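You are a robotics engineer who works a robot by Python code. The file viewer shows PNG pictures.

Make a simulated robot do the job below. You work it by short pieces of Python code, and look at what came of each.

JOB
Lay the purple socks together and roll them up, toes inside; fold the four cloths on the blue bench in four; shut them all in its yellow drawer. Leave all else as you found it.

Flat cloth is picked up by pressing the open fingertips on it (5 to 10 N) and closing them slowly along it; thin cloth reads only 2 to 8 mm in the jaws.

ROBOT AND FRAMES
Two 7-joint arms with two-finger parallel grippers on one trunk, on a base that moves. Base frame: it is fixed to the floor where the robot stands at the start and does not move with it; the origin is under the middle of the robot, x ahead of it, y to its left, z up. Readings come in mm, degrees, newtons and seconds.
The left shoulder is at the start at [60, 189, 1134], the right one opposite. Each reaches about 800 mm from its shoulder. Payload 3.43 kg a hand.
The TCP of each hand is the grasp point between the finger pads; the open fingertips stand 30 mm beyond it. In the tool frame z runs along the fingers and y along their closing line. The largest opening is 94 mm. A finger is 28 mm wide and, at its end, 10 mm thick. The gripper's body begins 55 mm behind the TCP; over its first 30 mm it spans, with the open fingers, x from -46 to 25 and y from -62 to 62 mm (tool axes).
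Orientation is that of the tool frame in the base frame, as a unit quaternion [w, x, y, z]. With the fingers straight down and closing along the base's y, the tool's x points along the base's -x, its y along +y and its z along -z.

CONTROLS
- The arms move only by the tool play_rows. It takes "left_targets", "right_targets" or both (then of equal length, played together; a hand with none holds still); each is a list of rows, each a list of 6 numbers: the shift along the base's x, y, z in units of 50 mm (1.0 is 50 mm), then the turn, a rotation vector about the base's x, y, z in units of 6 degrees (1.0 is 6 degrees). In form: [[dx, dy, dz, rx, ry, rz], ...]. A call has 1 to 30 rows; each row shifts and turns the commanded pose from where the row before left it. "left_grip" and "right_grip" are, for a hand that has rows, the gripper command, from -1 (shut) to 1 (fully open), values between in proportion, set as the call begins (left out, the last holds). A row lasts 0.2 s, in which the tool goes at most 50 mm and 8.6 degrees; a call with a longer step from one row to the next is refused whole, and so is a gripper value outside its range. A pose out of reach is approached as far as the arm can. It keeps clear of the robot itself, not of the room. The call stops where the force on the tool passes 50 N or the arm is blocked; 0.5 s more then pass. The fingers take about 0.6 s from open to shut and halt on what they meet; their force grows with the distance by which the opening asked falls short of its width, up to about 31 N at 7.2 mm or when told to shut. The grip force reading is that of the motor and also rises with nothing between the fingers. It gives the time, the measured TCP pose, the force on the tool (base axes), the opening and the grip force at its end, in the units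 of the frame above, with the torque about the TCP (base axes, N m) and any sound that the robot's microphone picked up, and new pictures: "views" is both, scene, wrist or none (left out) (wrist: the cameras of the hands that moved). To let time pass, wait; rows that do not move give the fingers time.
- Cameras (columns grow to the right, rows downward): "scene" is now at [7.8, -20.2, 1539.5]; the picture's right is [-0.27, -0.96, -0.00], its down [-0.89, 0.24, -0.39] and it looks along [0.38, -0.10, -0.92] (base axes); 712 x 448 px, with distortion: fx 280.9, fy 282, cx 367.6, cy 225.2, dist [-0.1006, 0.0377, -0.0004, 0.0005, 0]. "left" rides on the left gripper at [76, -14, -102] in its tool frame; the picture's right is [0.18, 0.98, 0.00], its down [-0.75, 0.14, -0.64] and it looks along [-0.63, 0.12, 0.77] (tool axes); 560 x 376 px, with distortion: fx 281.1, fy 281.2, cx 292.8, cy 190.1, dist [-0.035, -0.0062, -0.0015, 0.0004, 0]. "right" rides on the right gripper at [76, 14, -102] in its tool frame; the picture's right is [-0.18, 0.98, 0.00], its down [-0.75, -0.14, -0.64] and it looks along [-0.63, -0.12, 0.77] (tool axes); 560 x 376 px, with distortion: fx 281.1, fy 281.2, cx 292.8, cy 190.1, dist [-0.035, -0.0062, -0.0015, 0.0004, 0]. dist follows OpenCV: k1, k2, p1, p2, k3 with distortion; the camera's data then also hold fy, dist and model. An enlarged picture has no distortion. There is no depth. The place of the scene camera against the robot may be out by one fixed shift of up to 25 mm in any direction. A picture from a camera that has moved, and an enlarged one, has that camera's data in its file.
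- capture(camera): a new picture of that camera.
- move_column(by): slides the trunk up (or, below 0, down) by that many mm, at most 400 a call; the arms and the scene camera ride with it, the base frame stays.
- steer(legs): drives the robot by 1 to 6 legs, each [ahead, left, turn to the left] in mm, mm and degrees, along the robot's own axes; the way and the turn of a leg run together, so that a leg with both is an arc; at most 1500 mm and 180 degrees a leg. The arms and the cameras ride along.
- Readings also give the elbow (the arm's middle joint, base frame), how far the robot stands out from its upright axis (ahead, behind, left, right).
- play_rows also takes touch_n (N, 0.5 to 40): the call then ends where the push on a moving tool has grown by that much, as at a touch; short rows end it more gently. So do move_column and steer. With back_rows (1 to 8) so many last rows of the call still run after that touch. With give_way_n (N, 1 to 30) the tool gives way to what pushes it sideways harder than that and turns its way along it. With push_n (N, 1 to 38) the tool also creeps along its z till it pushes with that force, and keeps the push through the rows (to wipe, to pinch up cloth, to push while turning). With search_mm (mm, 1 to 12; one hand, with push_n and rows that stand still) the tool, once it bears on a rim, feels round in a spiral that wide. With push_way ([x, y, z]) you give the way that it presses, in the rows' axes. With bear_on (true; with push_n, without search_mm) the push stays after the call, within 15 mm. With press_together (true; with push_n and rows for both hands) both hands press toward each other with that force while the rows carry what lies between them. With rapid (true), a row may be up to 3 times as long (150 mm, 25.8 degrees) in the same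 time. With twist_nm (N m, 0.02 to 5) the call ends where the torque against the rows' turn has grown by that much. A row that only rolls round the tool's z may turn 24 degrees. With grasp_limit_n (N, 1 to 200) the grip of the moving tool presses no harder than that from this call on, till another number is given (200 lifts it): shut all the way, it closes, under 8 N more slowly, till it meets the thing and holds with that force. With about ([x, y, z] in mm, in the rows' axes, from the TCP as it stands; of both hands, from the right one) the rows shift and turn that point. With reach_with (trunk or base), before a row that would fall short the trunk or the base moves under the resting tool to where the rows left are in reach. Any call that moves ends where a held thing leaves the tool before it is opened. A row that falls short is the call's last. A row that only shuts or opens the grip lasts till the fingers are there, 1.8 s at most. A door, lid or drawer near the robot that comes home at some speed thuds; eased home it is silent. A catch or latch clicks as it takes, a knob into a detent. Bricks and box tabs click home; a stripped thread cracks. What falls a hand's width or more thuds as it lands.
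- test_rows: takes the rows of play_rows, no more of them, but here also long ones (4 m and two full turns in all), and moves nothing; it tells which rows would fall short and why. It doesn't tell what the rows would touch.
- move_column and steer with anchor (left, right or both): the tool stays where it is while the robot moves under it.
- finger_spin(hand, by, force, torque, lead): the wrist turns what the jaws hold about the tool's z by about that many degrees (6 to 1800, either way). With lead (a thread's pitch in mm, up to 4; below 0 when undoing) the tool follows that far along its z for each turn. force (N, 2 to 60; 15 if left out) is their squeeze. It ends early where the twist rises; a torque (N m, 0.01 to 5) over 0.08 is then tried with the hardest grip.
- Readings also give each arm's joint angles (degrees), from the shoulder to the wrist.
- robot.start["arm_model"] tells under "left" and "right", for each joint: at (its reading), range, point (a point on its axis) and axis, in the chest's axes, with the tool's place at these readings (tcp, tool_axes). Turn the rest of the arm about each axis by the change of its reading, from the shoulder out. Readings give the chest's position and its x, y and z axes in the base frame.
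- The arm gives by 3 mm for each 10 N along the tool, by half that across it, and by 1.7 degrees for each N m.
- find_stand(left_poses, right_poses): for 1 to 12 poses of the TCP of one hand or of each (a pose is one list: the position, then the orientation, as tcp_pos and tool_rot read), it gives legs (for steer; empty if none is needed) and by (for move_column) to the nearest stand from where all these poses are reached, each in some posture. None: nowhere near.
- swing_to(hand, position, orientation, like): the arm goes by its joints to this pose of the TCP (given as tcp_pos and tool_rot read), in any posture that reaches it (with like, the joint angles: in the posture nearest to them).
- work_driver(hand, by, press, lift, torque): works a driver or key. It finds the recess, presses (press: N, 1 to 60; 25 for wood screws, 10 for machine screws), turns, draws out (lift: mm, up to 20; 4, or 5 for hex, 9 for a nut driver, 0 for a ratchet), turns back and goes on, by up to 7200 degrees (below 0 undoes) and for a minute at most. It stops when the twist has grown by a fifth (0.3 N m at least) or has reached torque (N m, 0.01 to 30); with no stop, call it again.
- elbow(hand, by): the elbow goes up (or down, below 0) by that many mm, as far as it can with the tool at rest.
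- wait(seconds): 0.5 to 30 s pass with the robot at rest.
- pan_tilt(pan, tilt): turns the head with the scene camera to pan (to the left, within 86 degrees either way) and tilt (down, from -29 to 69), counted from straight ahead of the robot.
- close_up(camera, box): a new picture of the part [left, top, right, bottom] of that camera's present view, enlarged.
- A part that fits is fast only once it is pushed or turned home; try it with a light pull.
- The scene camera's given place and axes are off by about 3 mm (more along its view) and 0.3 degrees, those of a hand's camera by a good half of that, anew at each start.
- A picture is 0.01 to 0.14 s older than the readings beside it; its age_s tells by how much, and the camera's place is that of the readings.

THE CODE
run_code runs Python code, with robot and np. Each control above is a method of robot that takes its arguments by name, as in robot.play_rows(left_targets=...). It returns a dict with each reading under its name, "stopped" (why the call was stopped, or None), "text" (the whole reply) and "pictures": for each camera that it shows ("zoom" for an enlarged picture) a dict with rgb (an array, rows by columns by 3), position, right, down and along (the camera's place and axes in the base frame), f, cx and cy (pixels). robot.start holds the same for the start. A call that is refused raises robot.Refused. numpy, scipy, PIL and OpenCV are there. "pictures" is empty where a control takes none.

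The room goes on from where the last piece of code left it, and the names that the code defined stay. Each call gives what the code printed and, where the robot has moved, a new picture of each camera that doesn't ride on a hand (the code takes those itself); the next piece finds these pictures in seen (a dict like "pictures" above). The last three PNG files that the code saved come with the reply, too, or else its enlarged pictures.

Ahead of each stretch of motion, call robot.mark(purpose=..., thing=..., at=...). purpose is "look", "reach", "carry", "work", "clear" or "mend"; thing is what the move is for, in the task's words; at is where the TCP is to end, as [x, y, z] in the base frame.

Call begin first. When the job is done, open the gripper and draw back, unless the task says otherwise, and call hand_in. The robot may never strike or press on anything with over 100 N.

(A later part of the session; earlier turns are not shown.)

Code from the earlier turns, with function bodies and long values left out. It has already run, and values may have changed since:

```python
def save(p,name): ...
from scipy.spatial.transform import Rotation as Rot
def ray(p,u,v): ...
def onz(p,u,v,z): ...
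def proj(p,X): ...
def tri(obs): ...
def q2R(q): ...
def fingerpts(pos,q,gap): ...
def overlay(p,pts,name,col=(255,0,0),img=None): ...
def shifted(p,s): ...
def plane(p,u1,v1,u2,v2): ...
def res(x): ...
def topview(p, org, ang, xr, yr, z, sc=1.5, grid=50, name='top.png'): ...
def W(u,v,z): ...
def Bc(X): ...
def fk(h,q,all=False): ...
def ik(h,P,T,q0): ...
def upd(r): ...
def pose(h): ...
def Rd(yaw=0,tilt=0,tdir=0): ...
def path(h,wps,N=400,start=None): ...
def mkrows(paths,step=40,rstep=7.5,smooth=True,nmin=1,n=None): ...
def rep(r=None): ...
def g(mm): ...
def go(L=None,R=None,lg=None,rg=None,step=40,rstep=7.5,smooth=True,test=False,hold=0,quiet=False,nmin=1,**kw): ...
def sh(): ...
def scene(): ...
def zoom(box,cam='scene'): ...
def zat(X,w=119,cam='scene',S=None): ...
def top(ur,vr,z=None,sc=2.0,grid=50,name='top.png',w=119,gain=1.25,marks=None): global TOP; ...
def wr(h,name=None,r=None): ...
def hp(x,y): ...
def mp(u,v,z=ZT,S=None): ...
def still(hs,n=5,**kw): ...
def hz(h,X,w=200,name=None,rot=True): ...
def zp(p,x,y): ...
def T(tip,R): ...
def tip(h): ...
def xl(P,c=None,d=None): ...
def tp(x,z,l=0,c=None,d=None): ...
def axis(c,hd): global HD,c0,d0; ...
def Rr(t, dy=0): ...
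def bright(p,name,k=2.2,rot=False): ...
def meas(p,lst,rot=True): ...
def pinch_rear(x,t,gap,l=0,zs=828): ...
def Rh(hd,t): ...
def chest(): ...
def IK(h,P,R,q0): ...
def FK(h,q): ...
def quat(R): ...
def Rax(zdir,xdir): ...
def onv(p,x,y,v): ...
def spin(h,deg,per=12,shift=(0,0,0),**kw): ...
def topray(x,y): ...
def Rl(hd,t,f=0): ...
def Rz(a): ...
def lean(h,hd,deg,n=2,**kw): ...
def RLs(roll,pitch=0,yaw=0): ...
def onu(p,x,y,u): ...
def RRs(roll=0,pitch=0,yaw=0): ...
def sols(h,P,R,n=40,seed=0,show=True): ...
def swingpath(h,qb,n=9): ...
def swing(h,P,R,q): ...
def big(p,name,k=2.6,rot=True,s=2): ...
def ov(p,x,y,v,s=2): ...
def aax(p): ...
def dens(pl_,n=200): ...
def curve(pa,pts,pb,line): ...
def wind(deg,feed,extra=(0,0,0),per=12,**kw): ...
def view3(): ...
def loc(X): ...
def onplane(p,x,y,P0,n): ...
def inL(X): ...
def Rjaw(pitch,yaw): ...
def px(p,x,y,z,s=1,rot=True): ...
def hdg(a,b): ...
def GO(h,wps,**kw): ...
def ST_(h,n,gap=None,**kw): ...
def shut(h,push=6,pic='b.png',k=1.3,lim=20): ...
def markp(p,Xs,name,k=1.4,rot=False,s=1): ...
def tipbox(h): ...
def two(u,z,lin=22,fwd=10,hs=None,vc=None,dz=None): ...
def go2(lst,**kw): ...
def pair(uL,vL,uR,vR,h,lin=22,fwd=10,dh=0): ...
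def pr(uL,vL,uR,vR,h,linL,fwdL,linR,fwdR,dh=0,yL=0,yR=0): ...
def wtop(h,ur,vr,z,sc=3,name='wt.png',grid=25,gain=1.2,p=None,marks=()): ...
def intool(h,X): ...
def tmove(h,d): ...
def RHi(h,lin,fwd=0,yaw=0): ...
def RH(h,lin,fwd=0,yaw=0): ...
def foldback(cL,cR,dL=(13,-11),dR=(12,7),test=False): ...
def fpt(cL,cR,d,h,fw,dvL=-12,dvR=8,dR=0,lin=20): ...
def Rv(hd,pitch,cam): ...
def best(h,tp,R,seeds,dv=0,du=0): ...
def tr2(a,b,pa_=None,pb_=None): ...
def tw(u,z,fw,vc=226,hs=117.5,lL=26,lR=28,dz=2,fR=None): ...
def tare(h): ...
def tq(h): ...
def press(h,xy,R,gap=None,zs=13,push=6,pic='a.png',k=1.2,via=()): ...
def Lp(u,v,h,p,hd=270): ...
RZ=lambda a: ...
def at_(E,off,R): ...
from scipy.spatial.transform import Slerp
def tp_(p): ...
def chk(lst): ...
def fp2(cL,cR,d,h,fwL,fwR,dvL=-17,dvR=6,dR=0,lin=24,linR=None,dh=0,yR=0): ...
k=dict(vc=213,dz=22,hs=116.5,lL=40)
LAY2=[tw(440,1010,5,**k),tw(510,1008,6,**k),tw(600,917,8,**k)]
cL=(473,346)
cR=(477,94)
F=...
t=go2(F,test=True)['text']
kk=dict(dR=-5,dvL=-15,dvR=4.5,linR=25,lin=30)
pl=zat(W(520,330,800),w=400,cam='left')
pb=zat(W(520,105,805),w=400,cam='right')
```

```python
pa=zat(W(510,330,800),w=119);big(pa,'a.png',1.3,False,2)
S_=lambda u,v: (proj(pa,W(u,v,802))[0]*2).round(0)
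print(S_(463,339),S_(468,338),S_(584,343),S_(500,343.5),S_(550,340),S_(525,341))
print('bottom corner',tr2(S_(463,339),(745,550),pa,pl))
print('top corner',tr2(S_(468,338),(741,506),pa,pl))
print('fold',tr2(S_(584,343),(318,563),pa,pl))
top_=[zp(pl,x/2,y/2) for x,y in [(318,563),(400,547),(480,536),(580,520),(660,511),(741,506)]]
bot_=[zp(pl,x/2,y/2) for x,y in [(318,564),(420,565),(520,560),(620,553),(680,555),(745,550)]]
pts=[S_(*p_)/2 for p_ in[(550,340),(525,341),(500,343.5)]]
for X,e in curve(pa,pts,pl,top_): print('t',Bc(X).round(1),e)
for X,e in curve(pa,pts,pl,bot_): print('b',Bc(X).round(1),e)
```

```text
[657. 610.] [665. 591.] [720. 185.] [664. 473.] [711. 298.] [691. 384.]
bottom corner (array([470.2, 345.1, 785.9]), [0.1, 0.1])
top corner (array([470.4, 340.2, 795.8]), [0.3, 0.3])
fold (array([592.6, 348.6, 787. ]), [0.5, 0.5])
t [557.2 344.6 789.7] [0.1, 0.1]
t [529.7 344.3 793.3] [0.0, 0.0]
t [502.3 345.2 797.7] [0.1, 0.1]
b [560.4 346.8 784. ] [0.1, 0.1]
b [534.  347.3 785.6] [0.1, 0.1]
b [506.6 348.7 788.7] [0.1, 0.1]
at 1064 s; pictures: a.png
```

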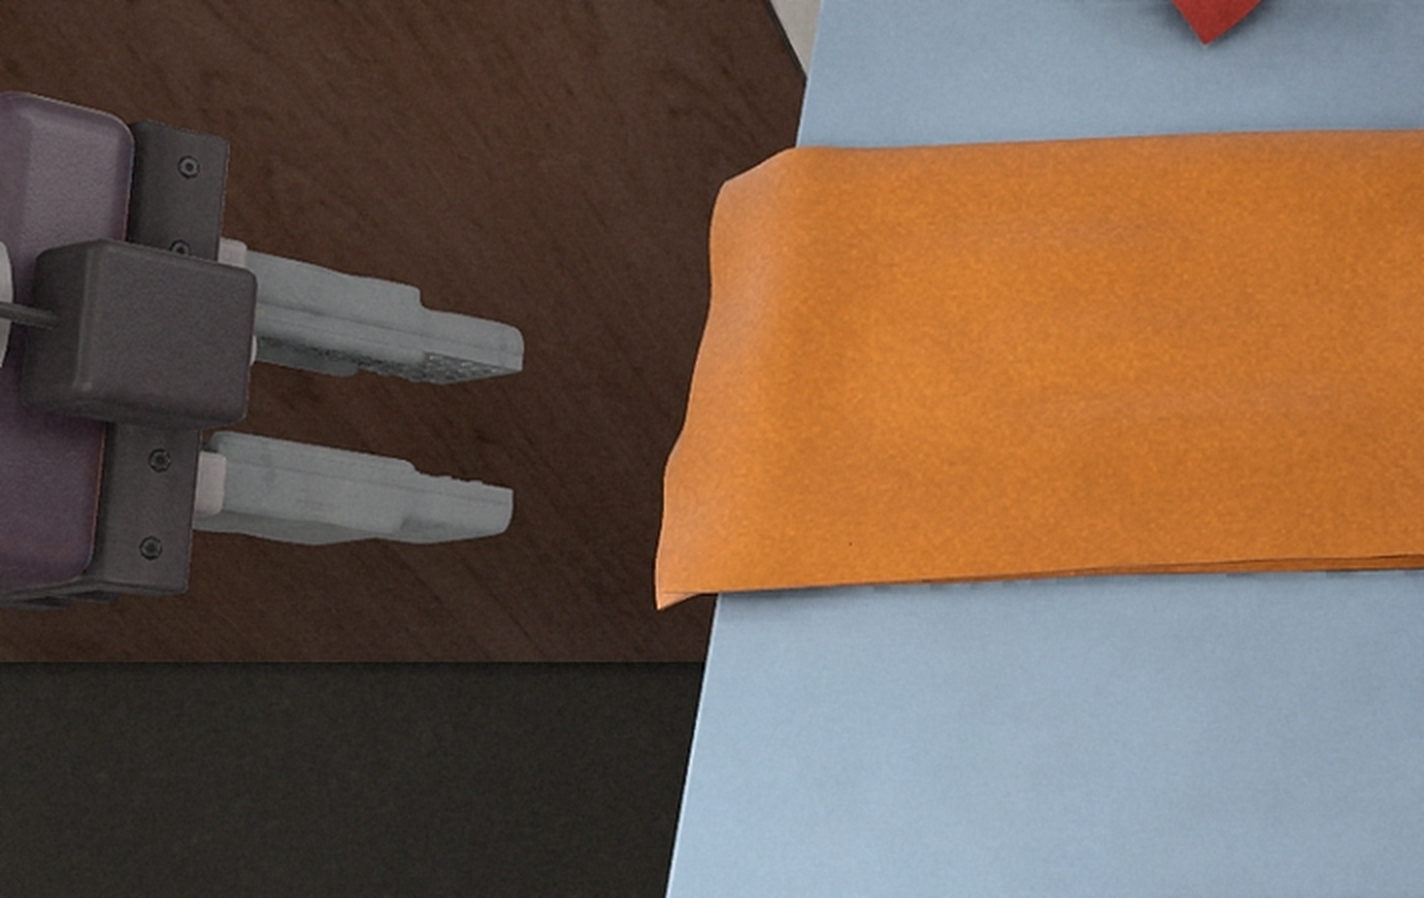

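```python
top((600,800),(110,350),z=799,sc=4,name='a.png')
pr2=zat(W(690,230,810),w=119);big(pr2,'b.png',1.4,False,2)
pl3=zat(W(690,240,810),w=130,cam='left');big(pl3,'c.png',1.4,True,2)
```

```text
at 1064 s; pictures: a.png, b.png, c.png
```

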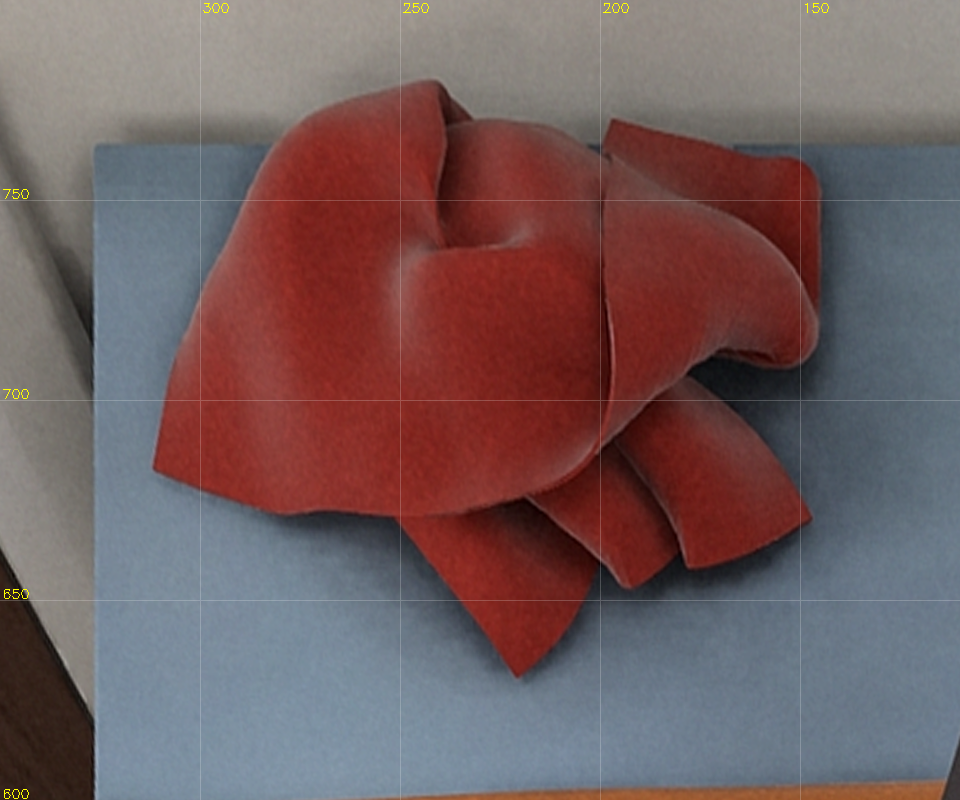

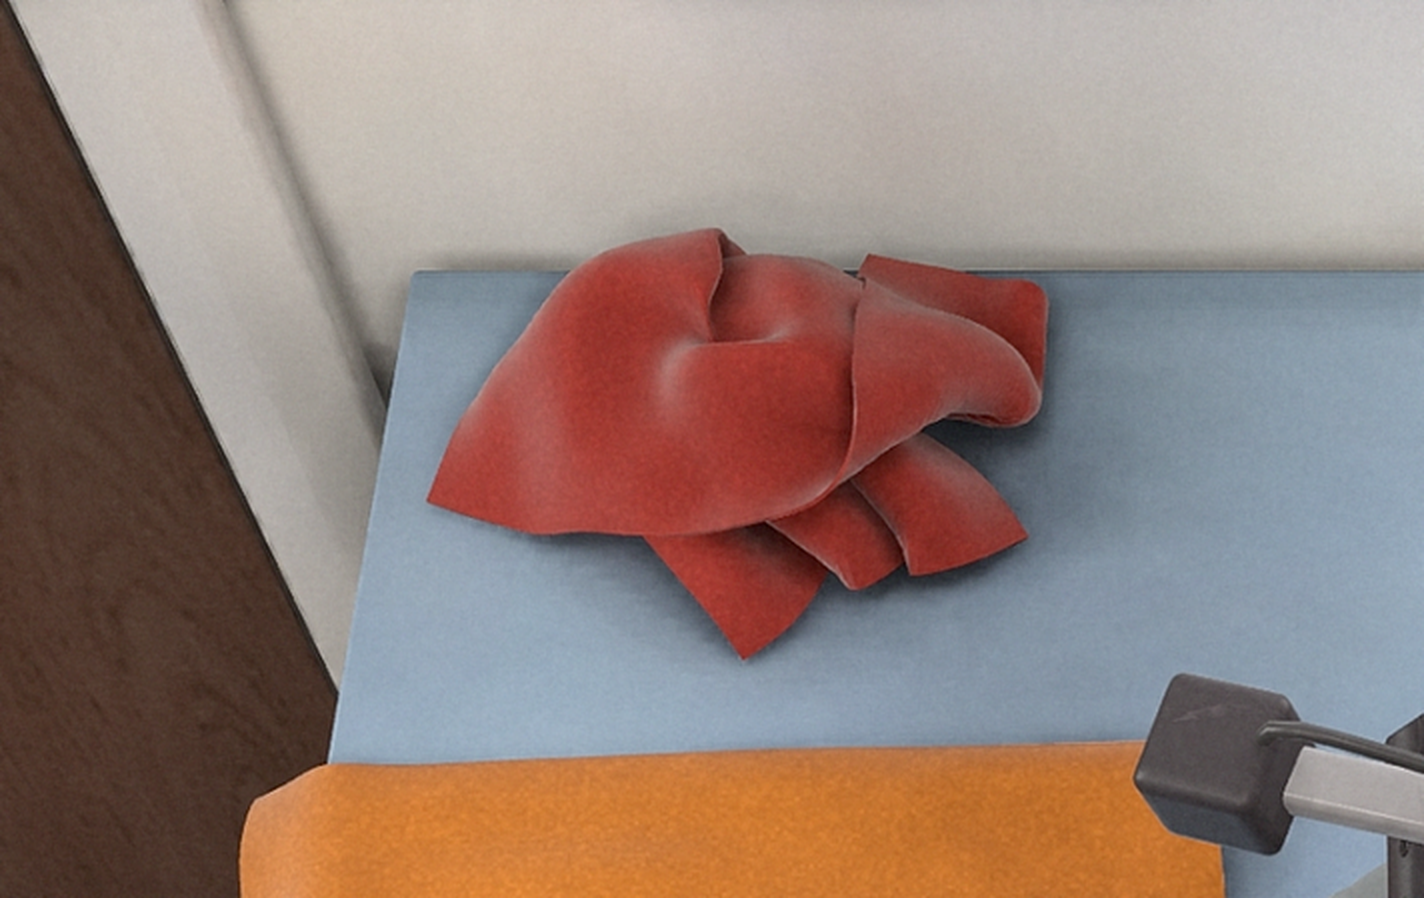

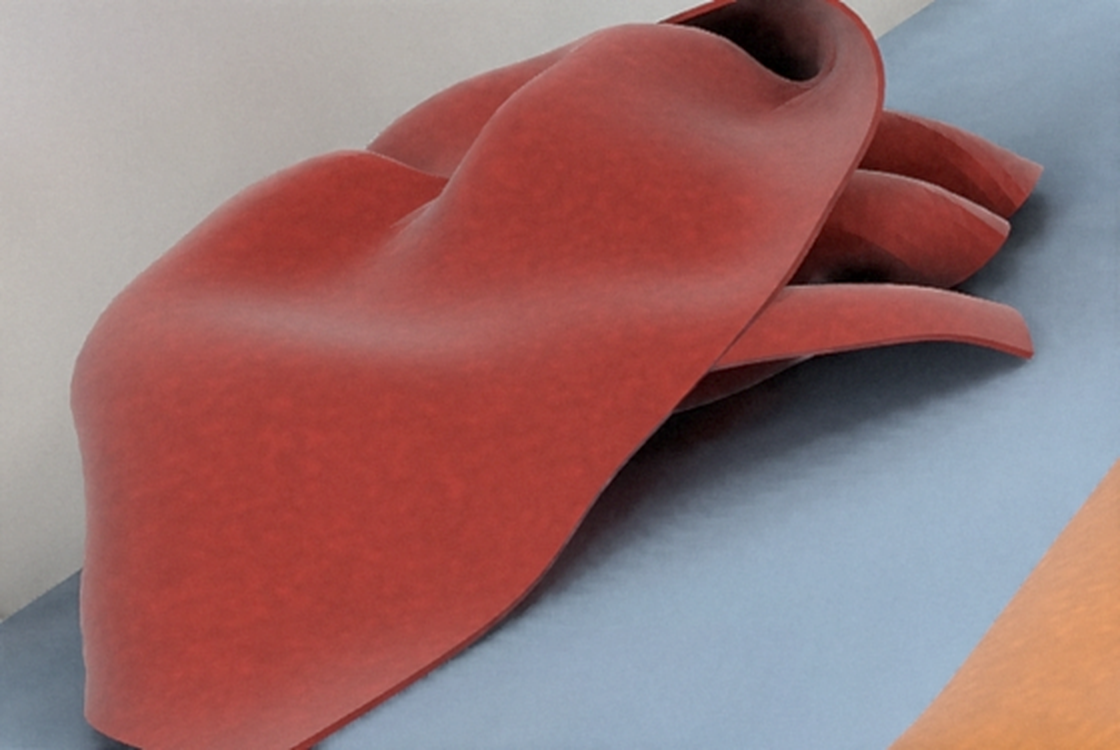

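```python
Rg=Rv(271.5,13,1);uc=532
Lw=[T((505,392,842),Slerp([0,1],Rot.concatenate([pose('left')[1],Rg]))(0.5)),T((uc-1,385,808),Rg),T((uc-1,366,803),Rg)]
Rw=[T((520,-30,895),Rd(-90,16,60)),T((575,-160,905),Rd(-90,6,20)),T((590,-195,905),Rh(180,3))]
chk(list(zip(Lw,Rw))+[(T((uc,329.5,798.5),Rg),Rw[-1])])
t=go(L=Lw+[T((uc,329.5,798.5),Rg)],R=Rw+Rw[-1:],test=True)['text']
if 'every row' in t:
    robot.mark(purpose='reach',thing='orange cloth, overhanging end',at=T((uc,329.5,798.5),Rg)[0].tolist())
    r=go(L=Lw,R=Rw,lg=52,rg=22,step=35,rstep=8)
    pl=zat(W(uc,342,792),w=260,cam='left');big(pl,'b.png',1.4,True,2)
```

```text
d 426 left [51, 52, 33, 76, -129, -70, -43] e0.0 right [-6, 25, 17, 121, 63, 15, 34] e0.0 
d 555 left [46, 91, 13, 41, -134, -102, -64] e0.0 right [8, 33, 10, 110, 8, 23, 75] e0.0 
d 573 left [44, 88, 15, 44, -133, -99, -66] e0.0 right [11, 37, 7, 103, 1, 29, 77] e0.0 
d 538 left [41, 84, 20, 50, -131, -94, -70] e0.0 right [11, 37, 7, 103, 1, 29, 77] e0.0 
14 every row is in reach
left: uvz [530.  394.9 809.3] z[ 0.03 -0.97 -0.22] y[ 0.01 -0.22  0.97] F [-0.5 -0.1 -0.2] gap 51.9 gf 0.0 q [44, 87, 20, 40, -133, -100, -66]
right: uvz [ 588.9 -194.7  934.6] z[ 0.05  0.   -1.  ] y[1.   0.   0.05] F [-0.3  0.5 -0.3] gap 21.7 gf 0.1 q [11, 44, -8, 112, 2, 28, 77]
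t 1067.7 stopped None
["left joints allow a turn about the tool's z of: [110.0, -240.0]", "right joints allow a turn about the tool's z of: [90.0, -250.0]"]
at 1068 s; pictures: scene, b.png
```

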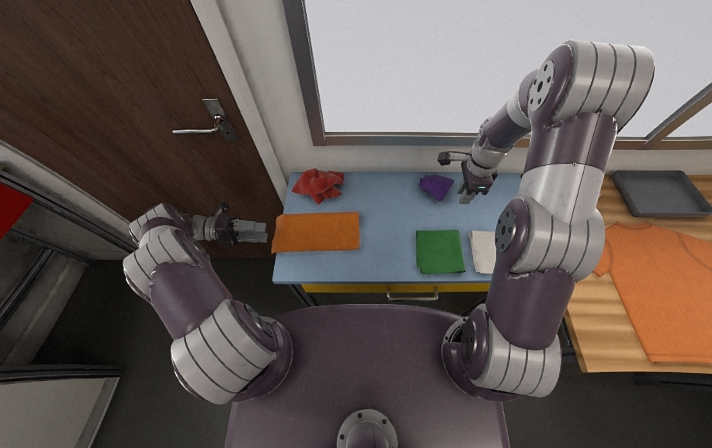

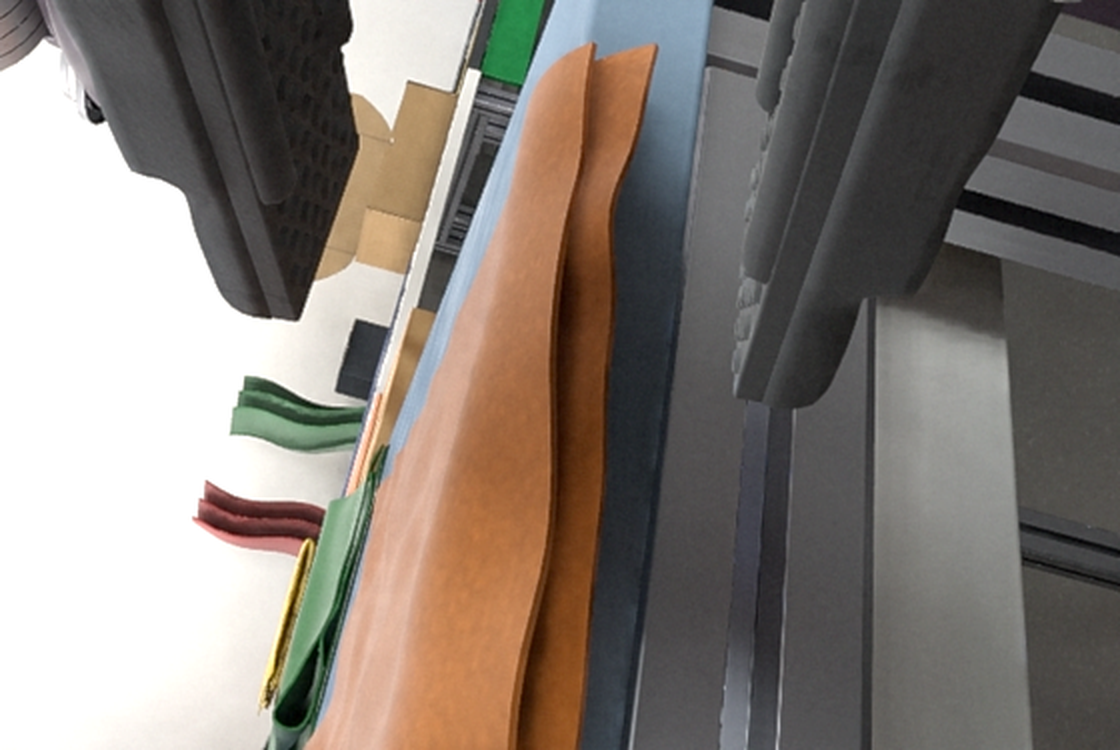

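```python
r=go(L=[T((uc,330,798.5),Rg)],step=13,quiet=True)
ST_('left',5,gap=0,grasp_limit_n=22)
pl=zat(W(uc,335,798),w=220,cam='left');big(pl,'b.png',1.5,True,2)
pa=zat(W(uc,330,800),w=119);big(pa,'a.png',1.3,False,2)
```

```text
left: uvz [530.6 358.6 806.2] z[ 0.02 -0.97 -0.22] y[ 0.01 -0.22  0.97] F [-0.5  0.1  2.9] gap 2.9 gf 18.8 q [41, 82, 25, 46, -131, -95, -69]
right: uvz [ 588.6 -194.7  934.9] z[ 0.05  0.   -1.  ] y[1.   0.   0.05] F [-0.1  0.2 -0.3] gap 21.7 gf 0.0 q [11, 44, -8, 112, 2, 28, 77]
t 1071.5 stopped None
["left joints allow a turn about the tool's z of: [110.0, -240.0]"]
at 1072 s; pictures: scene, b.png, a.png
```

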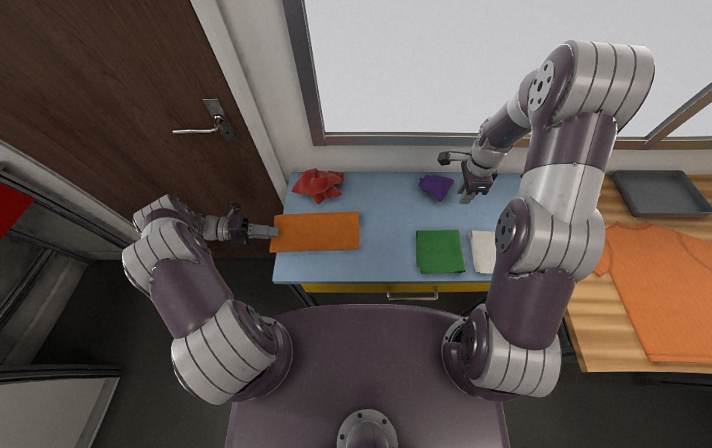

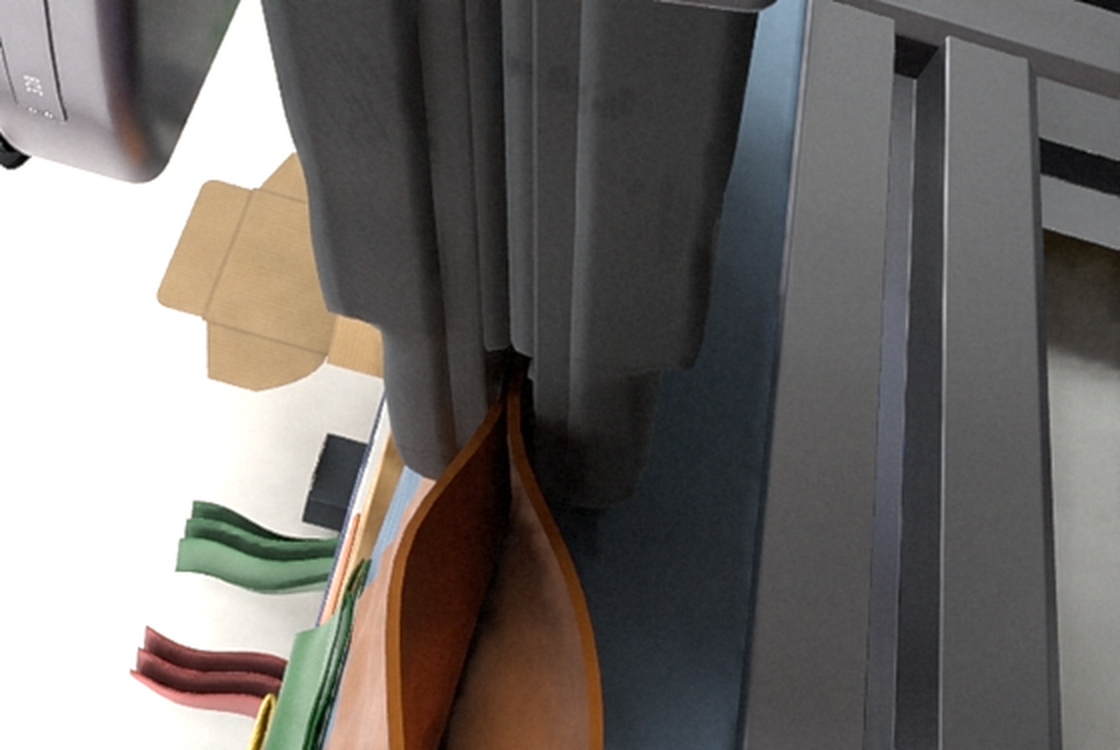

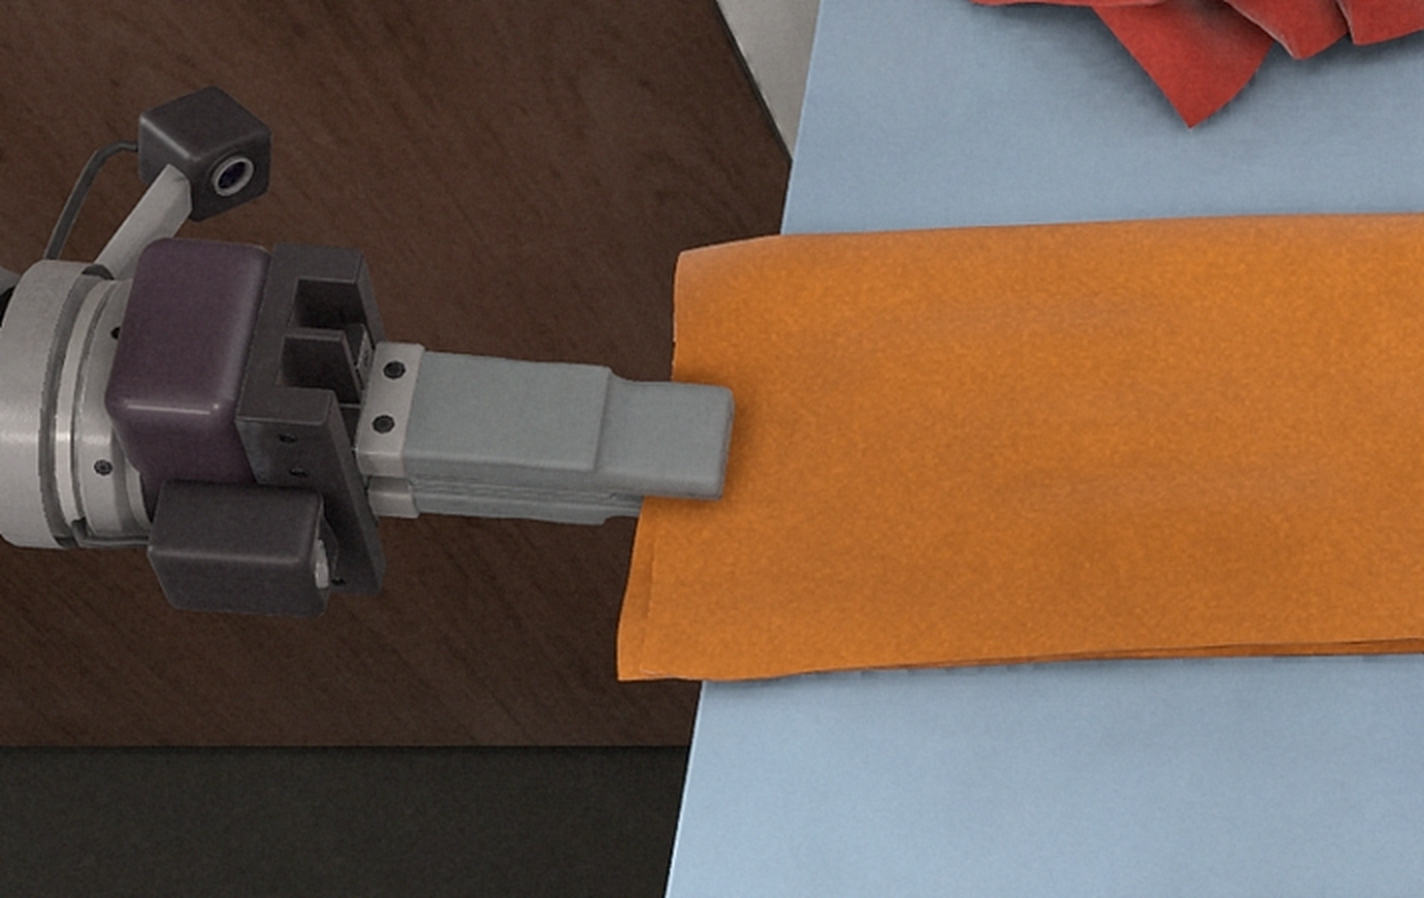

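```python
Lw=[Lp(531,332,22,20,271),Lp(528,312,120,40,271),Lp(503,262,225,52),Lp(474,205,264,55),Lp(468,140,243,55),Lp(468,72,214,55),Lp(468,5,178,54),Lp(468,-79,116,52)]
t=go(L=Lw,test=True)['text']
if 'every row' in t:
    robot.mark(purpose='carry',thing='orange cloth',at=Lw[-1][0].tolist())
    r=go(L=Lw[:4],step=24,hold=1)
    pa=zat(W(474,205,930),w=200);big(pa,'a.png',1.3,False,2)
    pl=robot.capture(camera='left')['pictures']['left'];big(pl,'b.png',1.3,True,2)
```

```text
17 every row is in reach
left: uvz [ 474.6  222.3 1085. ] z[ 0.   -0.57 -0.82] y[-0.   -0.82  0.57] F [-0.7  0.2 -0.5] gap 2.9 gf 19.4 q [15, -6, 32, 108, -141, -62, -39]
right: uvz [ 588.6 -195.3  934.7] z[ 0.05  0.   -1.  ] y[1.   0.   0.05] F [ 0.4 -0.   0.2] gap 21.7 gf 0.2 q [11, 44, -8, 112, 2, 28, 77]
t 1075.7 stopped None
["left joints allow a turn about the tool's z of: [130.0, -210.0]"]
at 1077 s; pictures: scene, a.png, b.png
```

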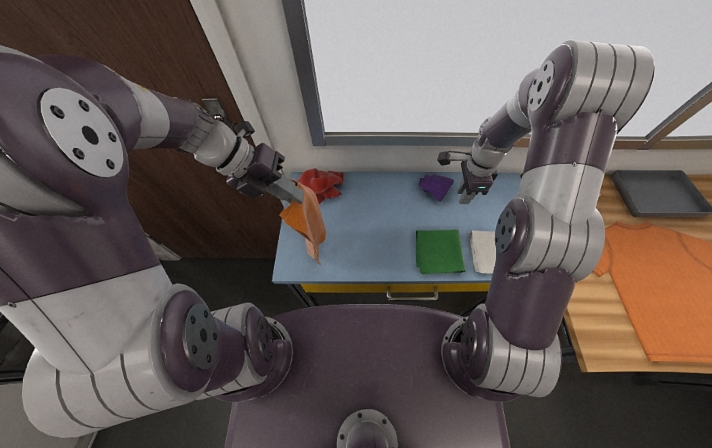

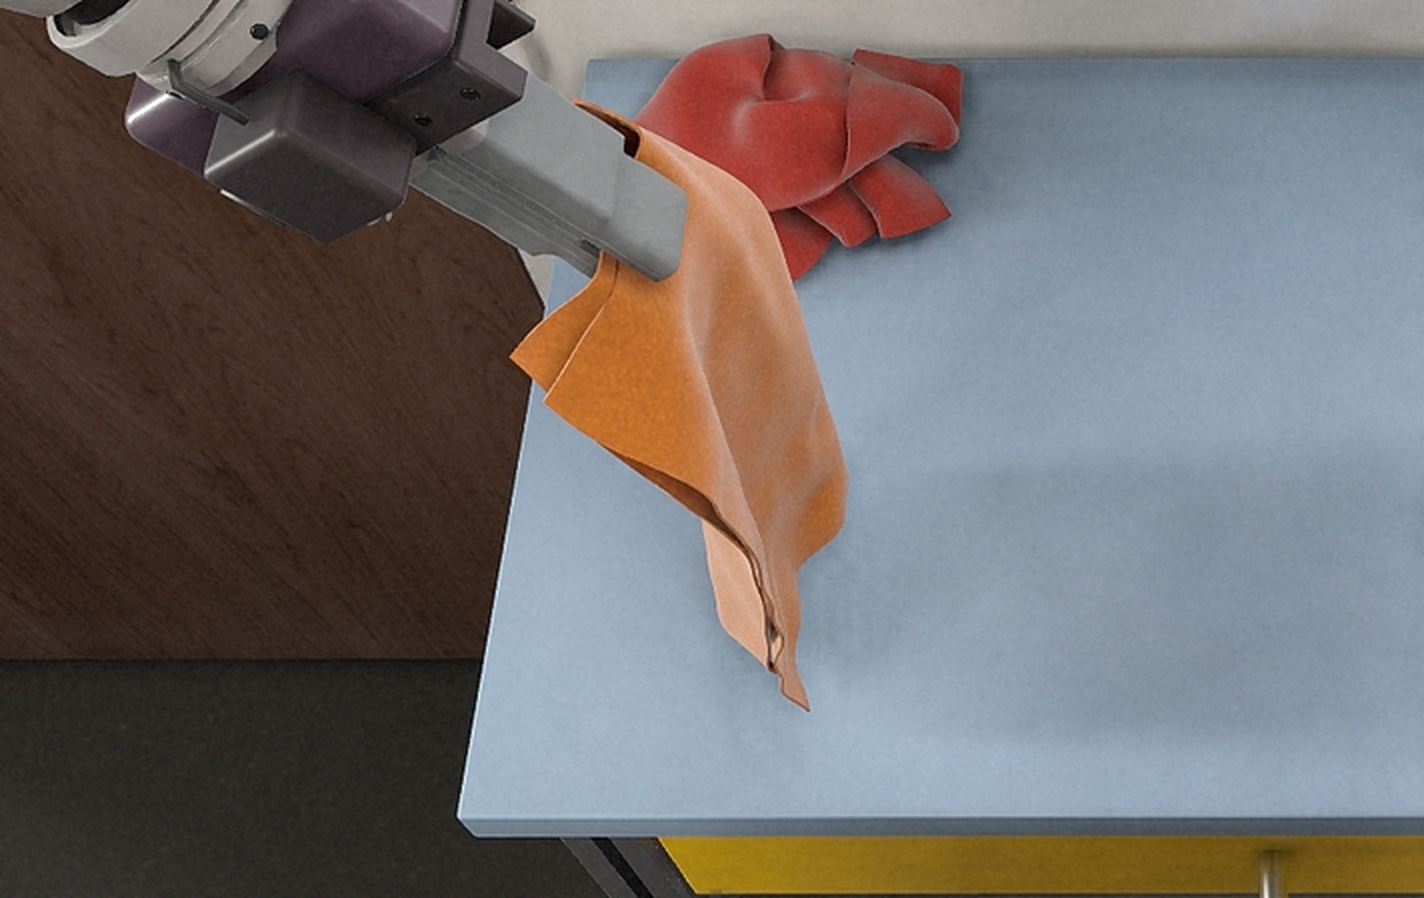

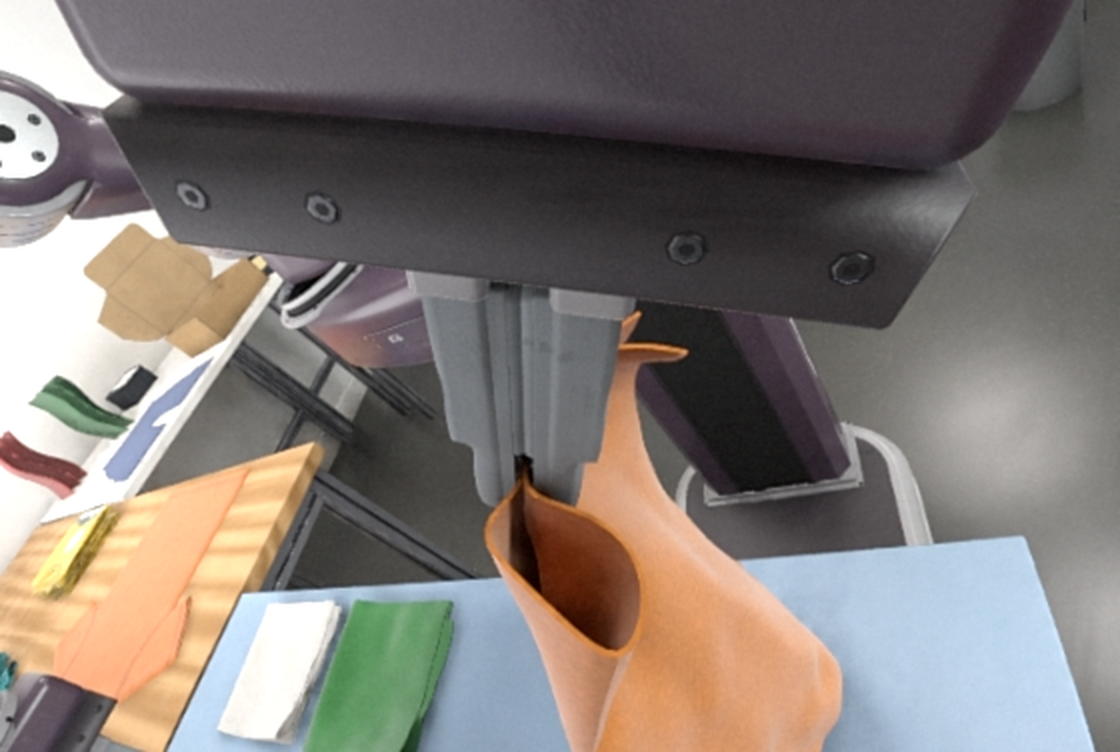

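```python
r=go(L=[Lp(470,165,240,55),Lp(468,85,218,55),Lp(468,10,180,54),Lp(468,-79,116,52)],step=20,hold=1)
top((370,620),(-180,160),z=800,sc=3,name='a.png')
pl=robot.capture(camera='left')['pictures']['left'];big(pl,'b.png',1.2,True,2)
```

```text
left: uvz [467.6 -60.8 936.9] z[ 0.   -0.62 -0.79] y[ 0.   -0.79  0.62] F [-0.4  0.2 -0.6] gap 2.9 gf 18.7 q [-34, 13, 51, 90, -94, -31, -44]
right: uvz [ 588.7 -195.8  934.6] z[ 0.05  0.   -1.  ] y[1.   0.   0.05] F [ 0.5  0.1 -0.2] gap 21.7 gf 0.0 q [11, 44, -8, 112, 2, 28, 77]
t 1081.0 stopped None
["left joints allow a turn about the tool's z of: [160.0, -230.0]"]
at 1081 s; pictures: scene, a.png, b.png
```

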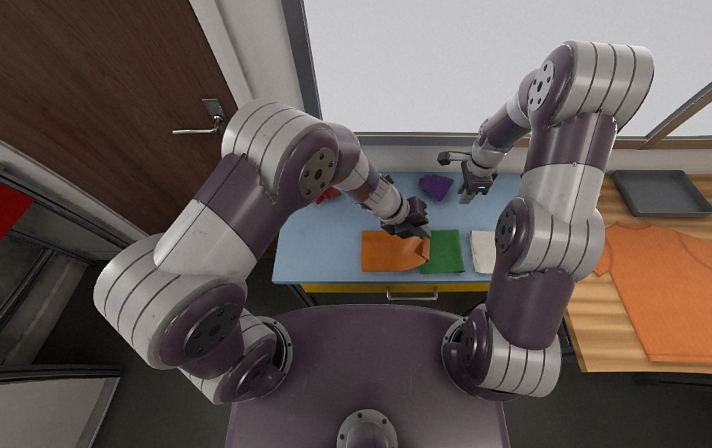

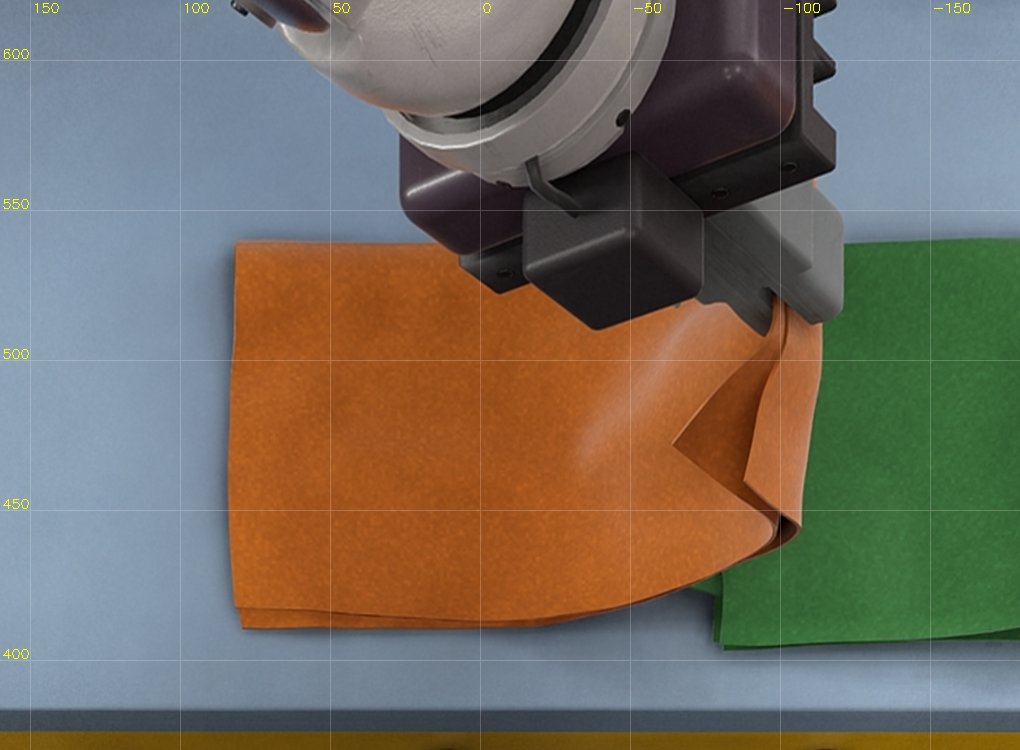

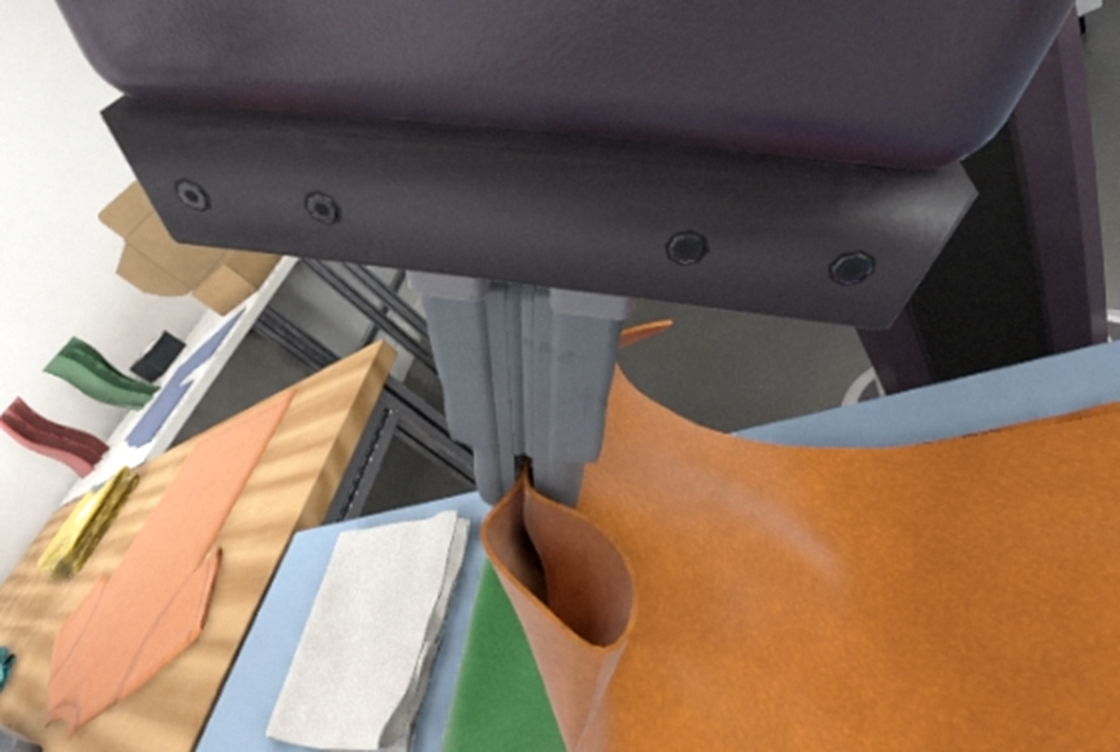

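```python
v0=73
robot.mark(purpose='work',thing='orange cloth: second fold',at=Lp(475,v0-22,20,42)[0].tolist())
r=go(L=[Lp(468,-88,116,52)],step=6,quiet=True)
r=go(L=[Lp(471,v0-116,108,51),Lp(474,v0-68,65,49),Lp(475,v0-26,24,44)],step=14,hold=1)
top((370,620),(-140,170),z=803,sc=3,name='a.png')
pl=robot.capture(camera='left')['pictures']['left'];big(pl,'b.png',1.2,True,2)
```

```text
left: uvz [474.6  69.5 842.5] z[ 0.   -0.72 -0.69] y[-0.   -0.69  0.72] F [-0.9  0.1 -0.2] gap 2.9 gf 19.2 q [-8, 21, 69, 80, -91, -45, -77]
right: uvz [ 588.8 -195.6  934.6] z[ 0.05  0.   -1.  ] y[1.   0.   0.05] F [-0.1  0.3  0. ] gap 21.7 gf 0.1 q [11, 44, -8, 112, 2, 28, 77]
t 1085.2 stopped None
["left joints allow a turn about the tool's z of: [110.0, -270.0]"]
at 1085 s; pictures: scene, a.png, b.png
```

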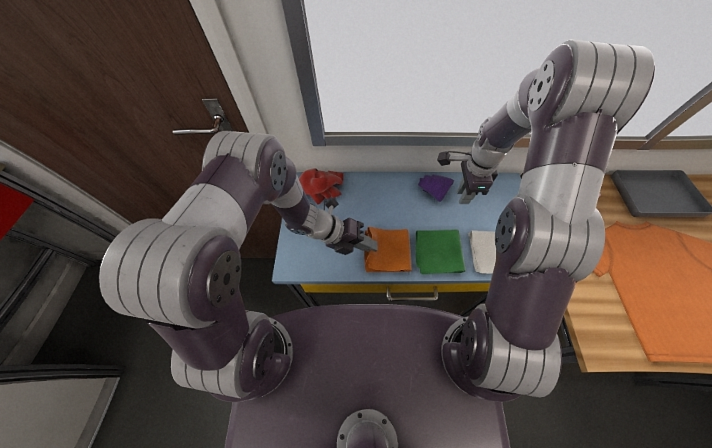

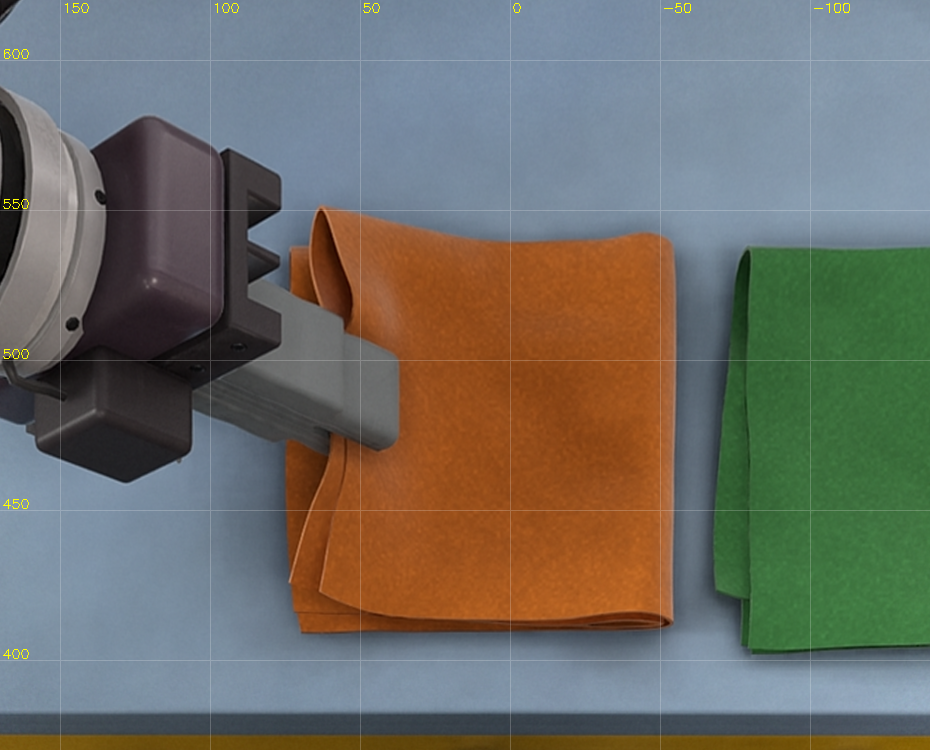

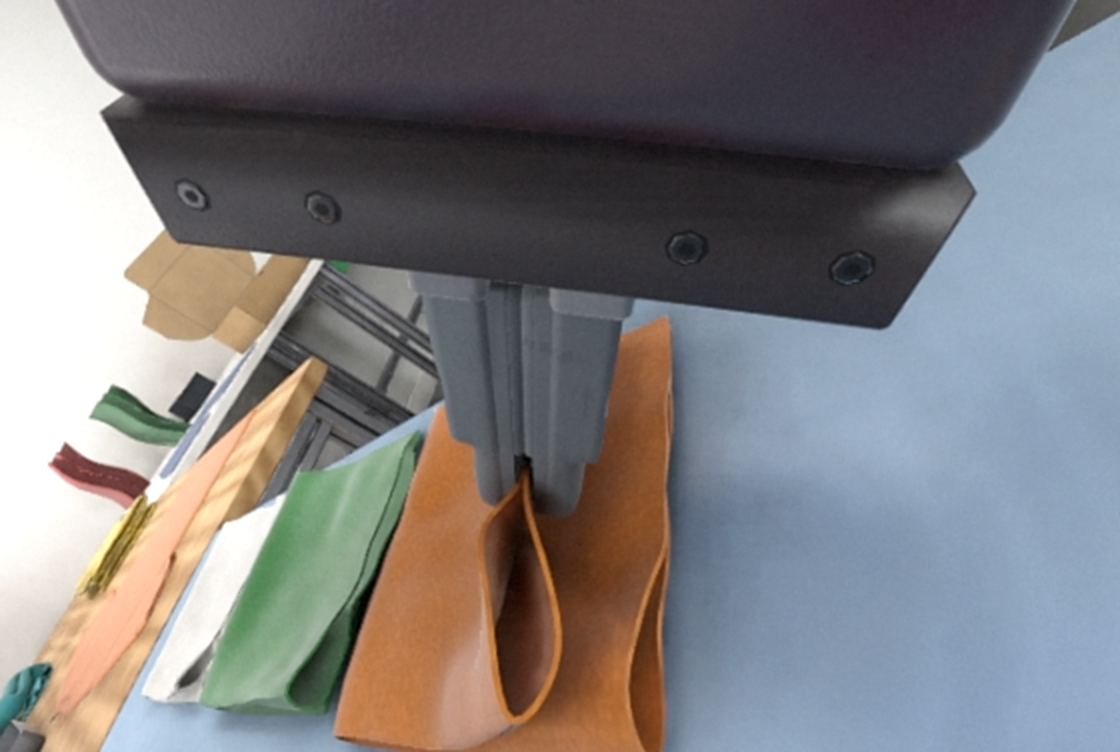

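```python
r=go(L=[Lp(474,v0-22,19,42)],step=5,quiet=True)
robot.mark(purpose='clear',thing='orange cloth',at=Lp(474,v0+70,70,46)[0].tolist())
r=go(L=[Lp(474,v0-20,23,42)],lg=20,step=2,quiet=True)
r=go(L=[Lp(474,v0+12,29,42),Lp(474,v0+70,70,46)],step=16)
top((370,620),(-140,170),z=803,sc=3,name='a.png')
pl=zat(W(470,10,803),w=360,cam='left');big(pl,'b.png',1.2,True,2)
```

```text
left: uvz [474.2 164.4 889.1] z[ 0.01 -0.7  -0.72] y[ 0.   -0.72  0.7 ] F [-0.4  0.2 -0.3] gap 19.8 gf 0.0 q [9, 13, 62, 91, -111, -48, -73]
right: uvz [ 589.  -195.4  934.6] z[ 0.05  0.   -1.  ] y[1.   0.   0.05] F [-0.3  0.4  0. ] gap 21.7 gf 0.0 q [11, 44, -8, 112, 2, 28, 77]
t 1089.0 stopped None
["left joints allow a turn about the tool's z of: [110.0, -260.0]"]
at 1089 s; pictures: scene, a.png, b.png
```

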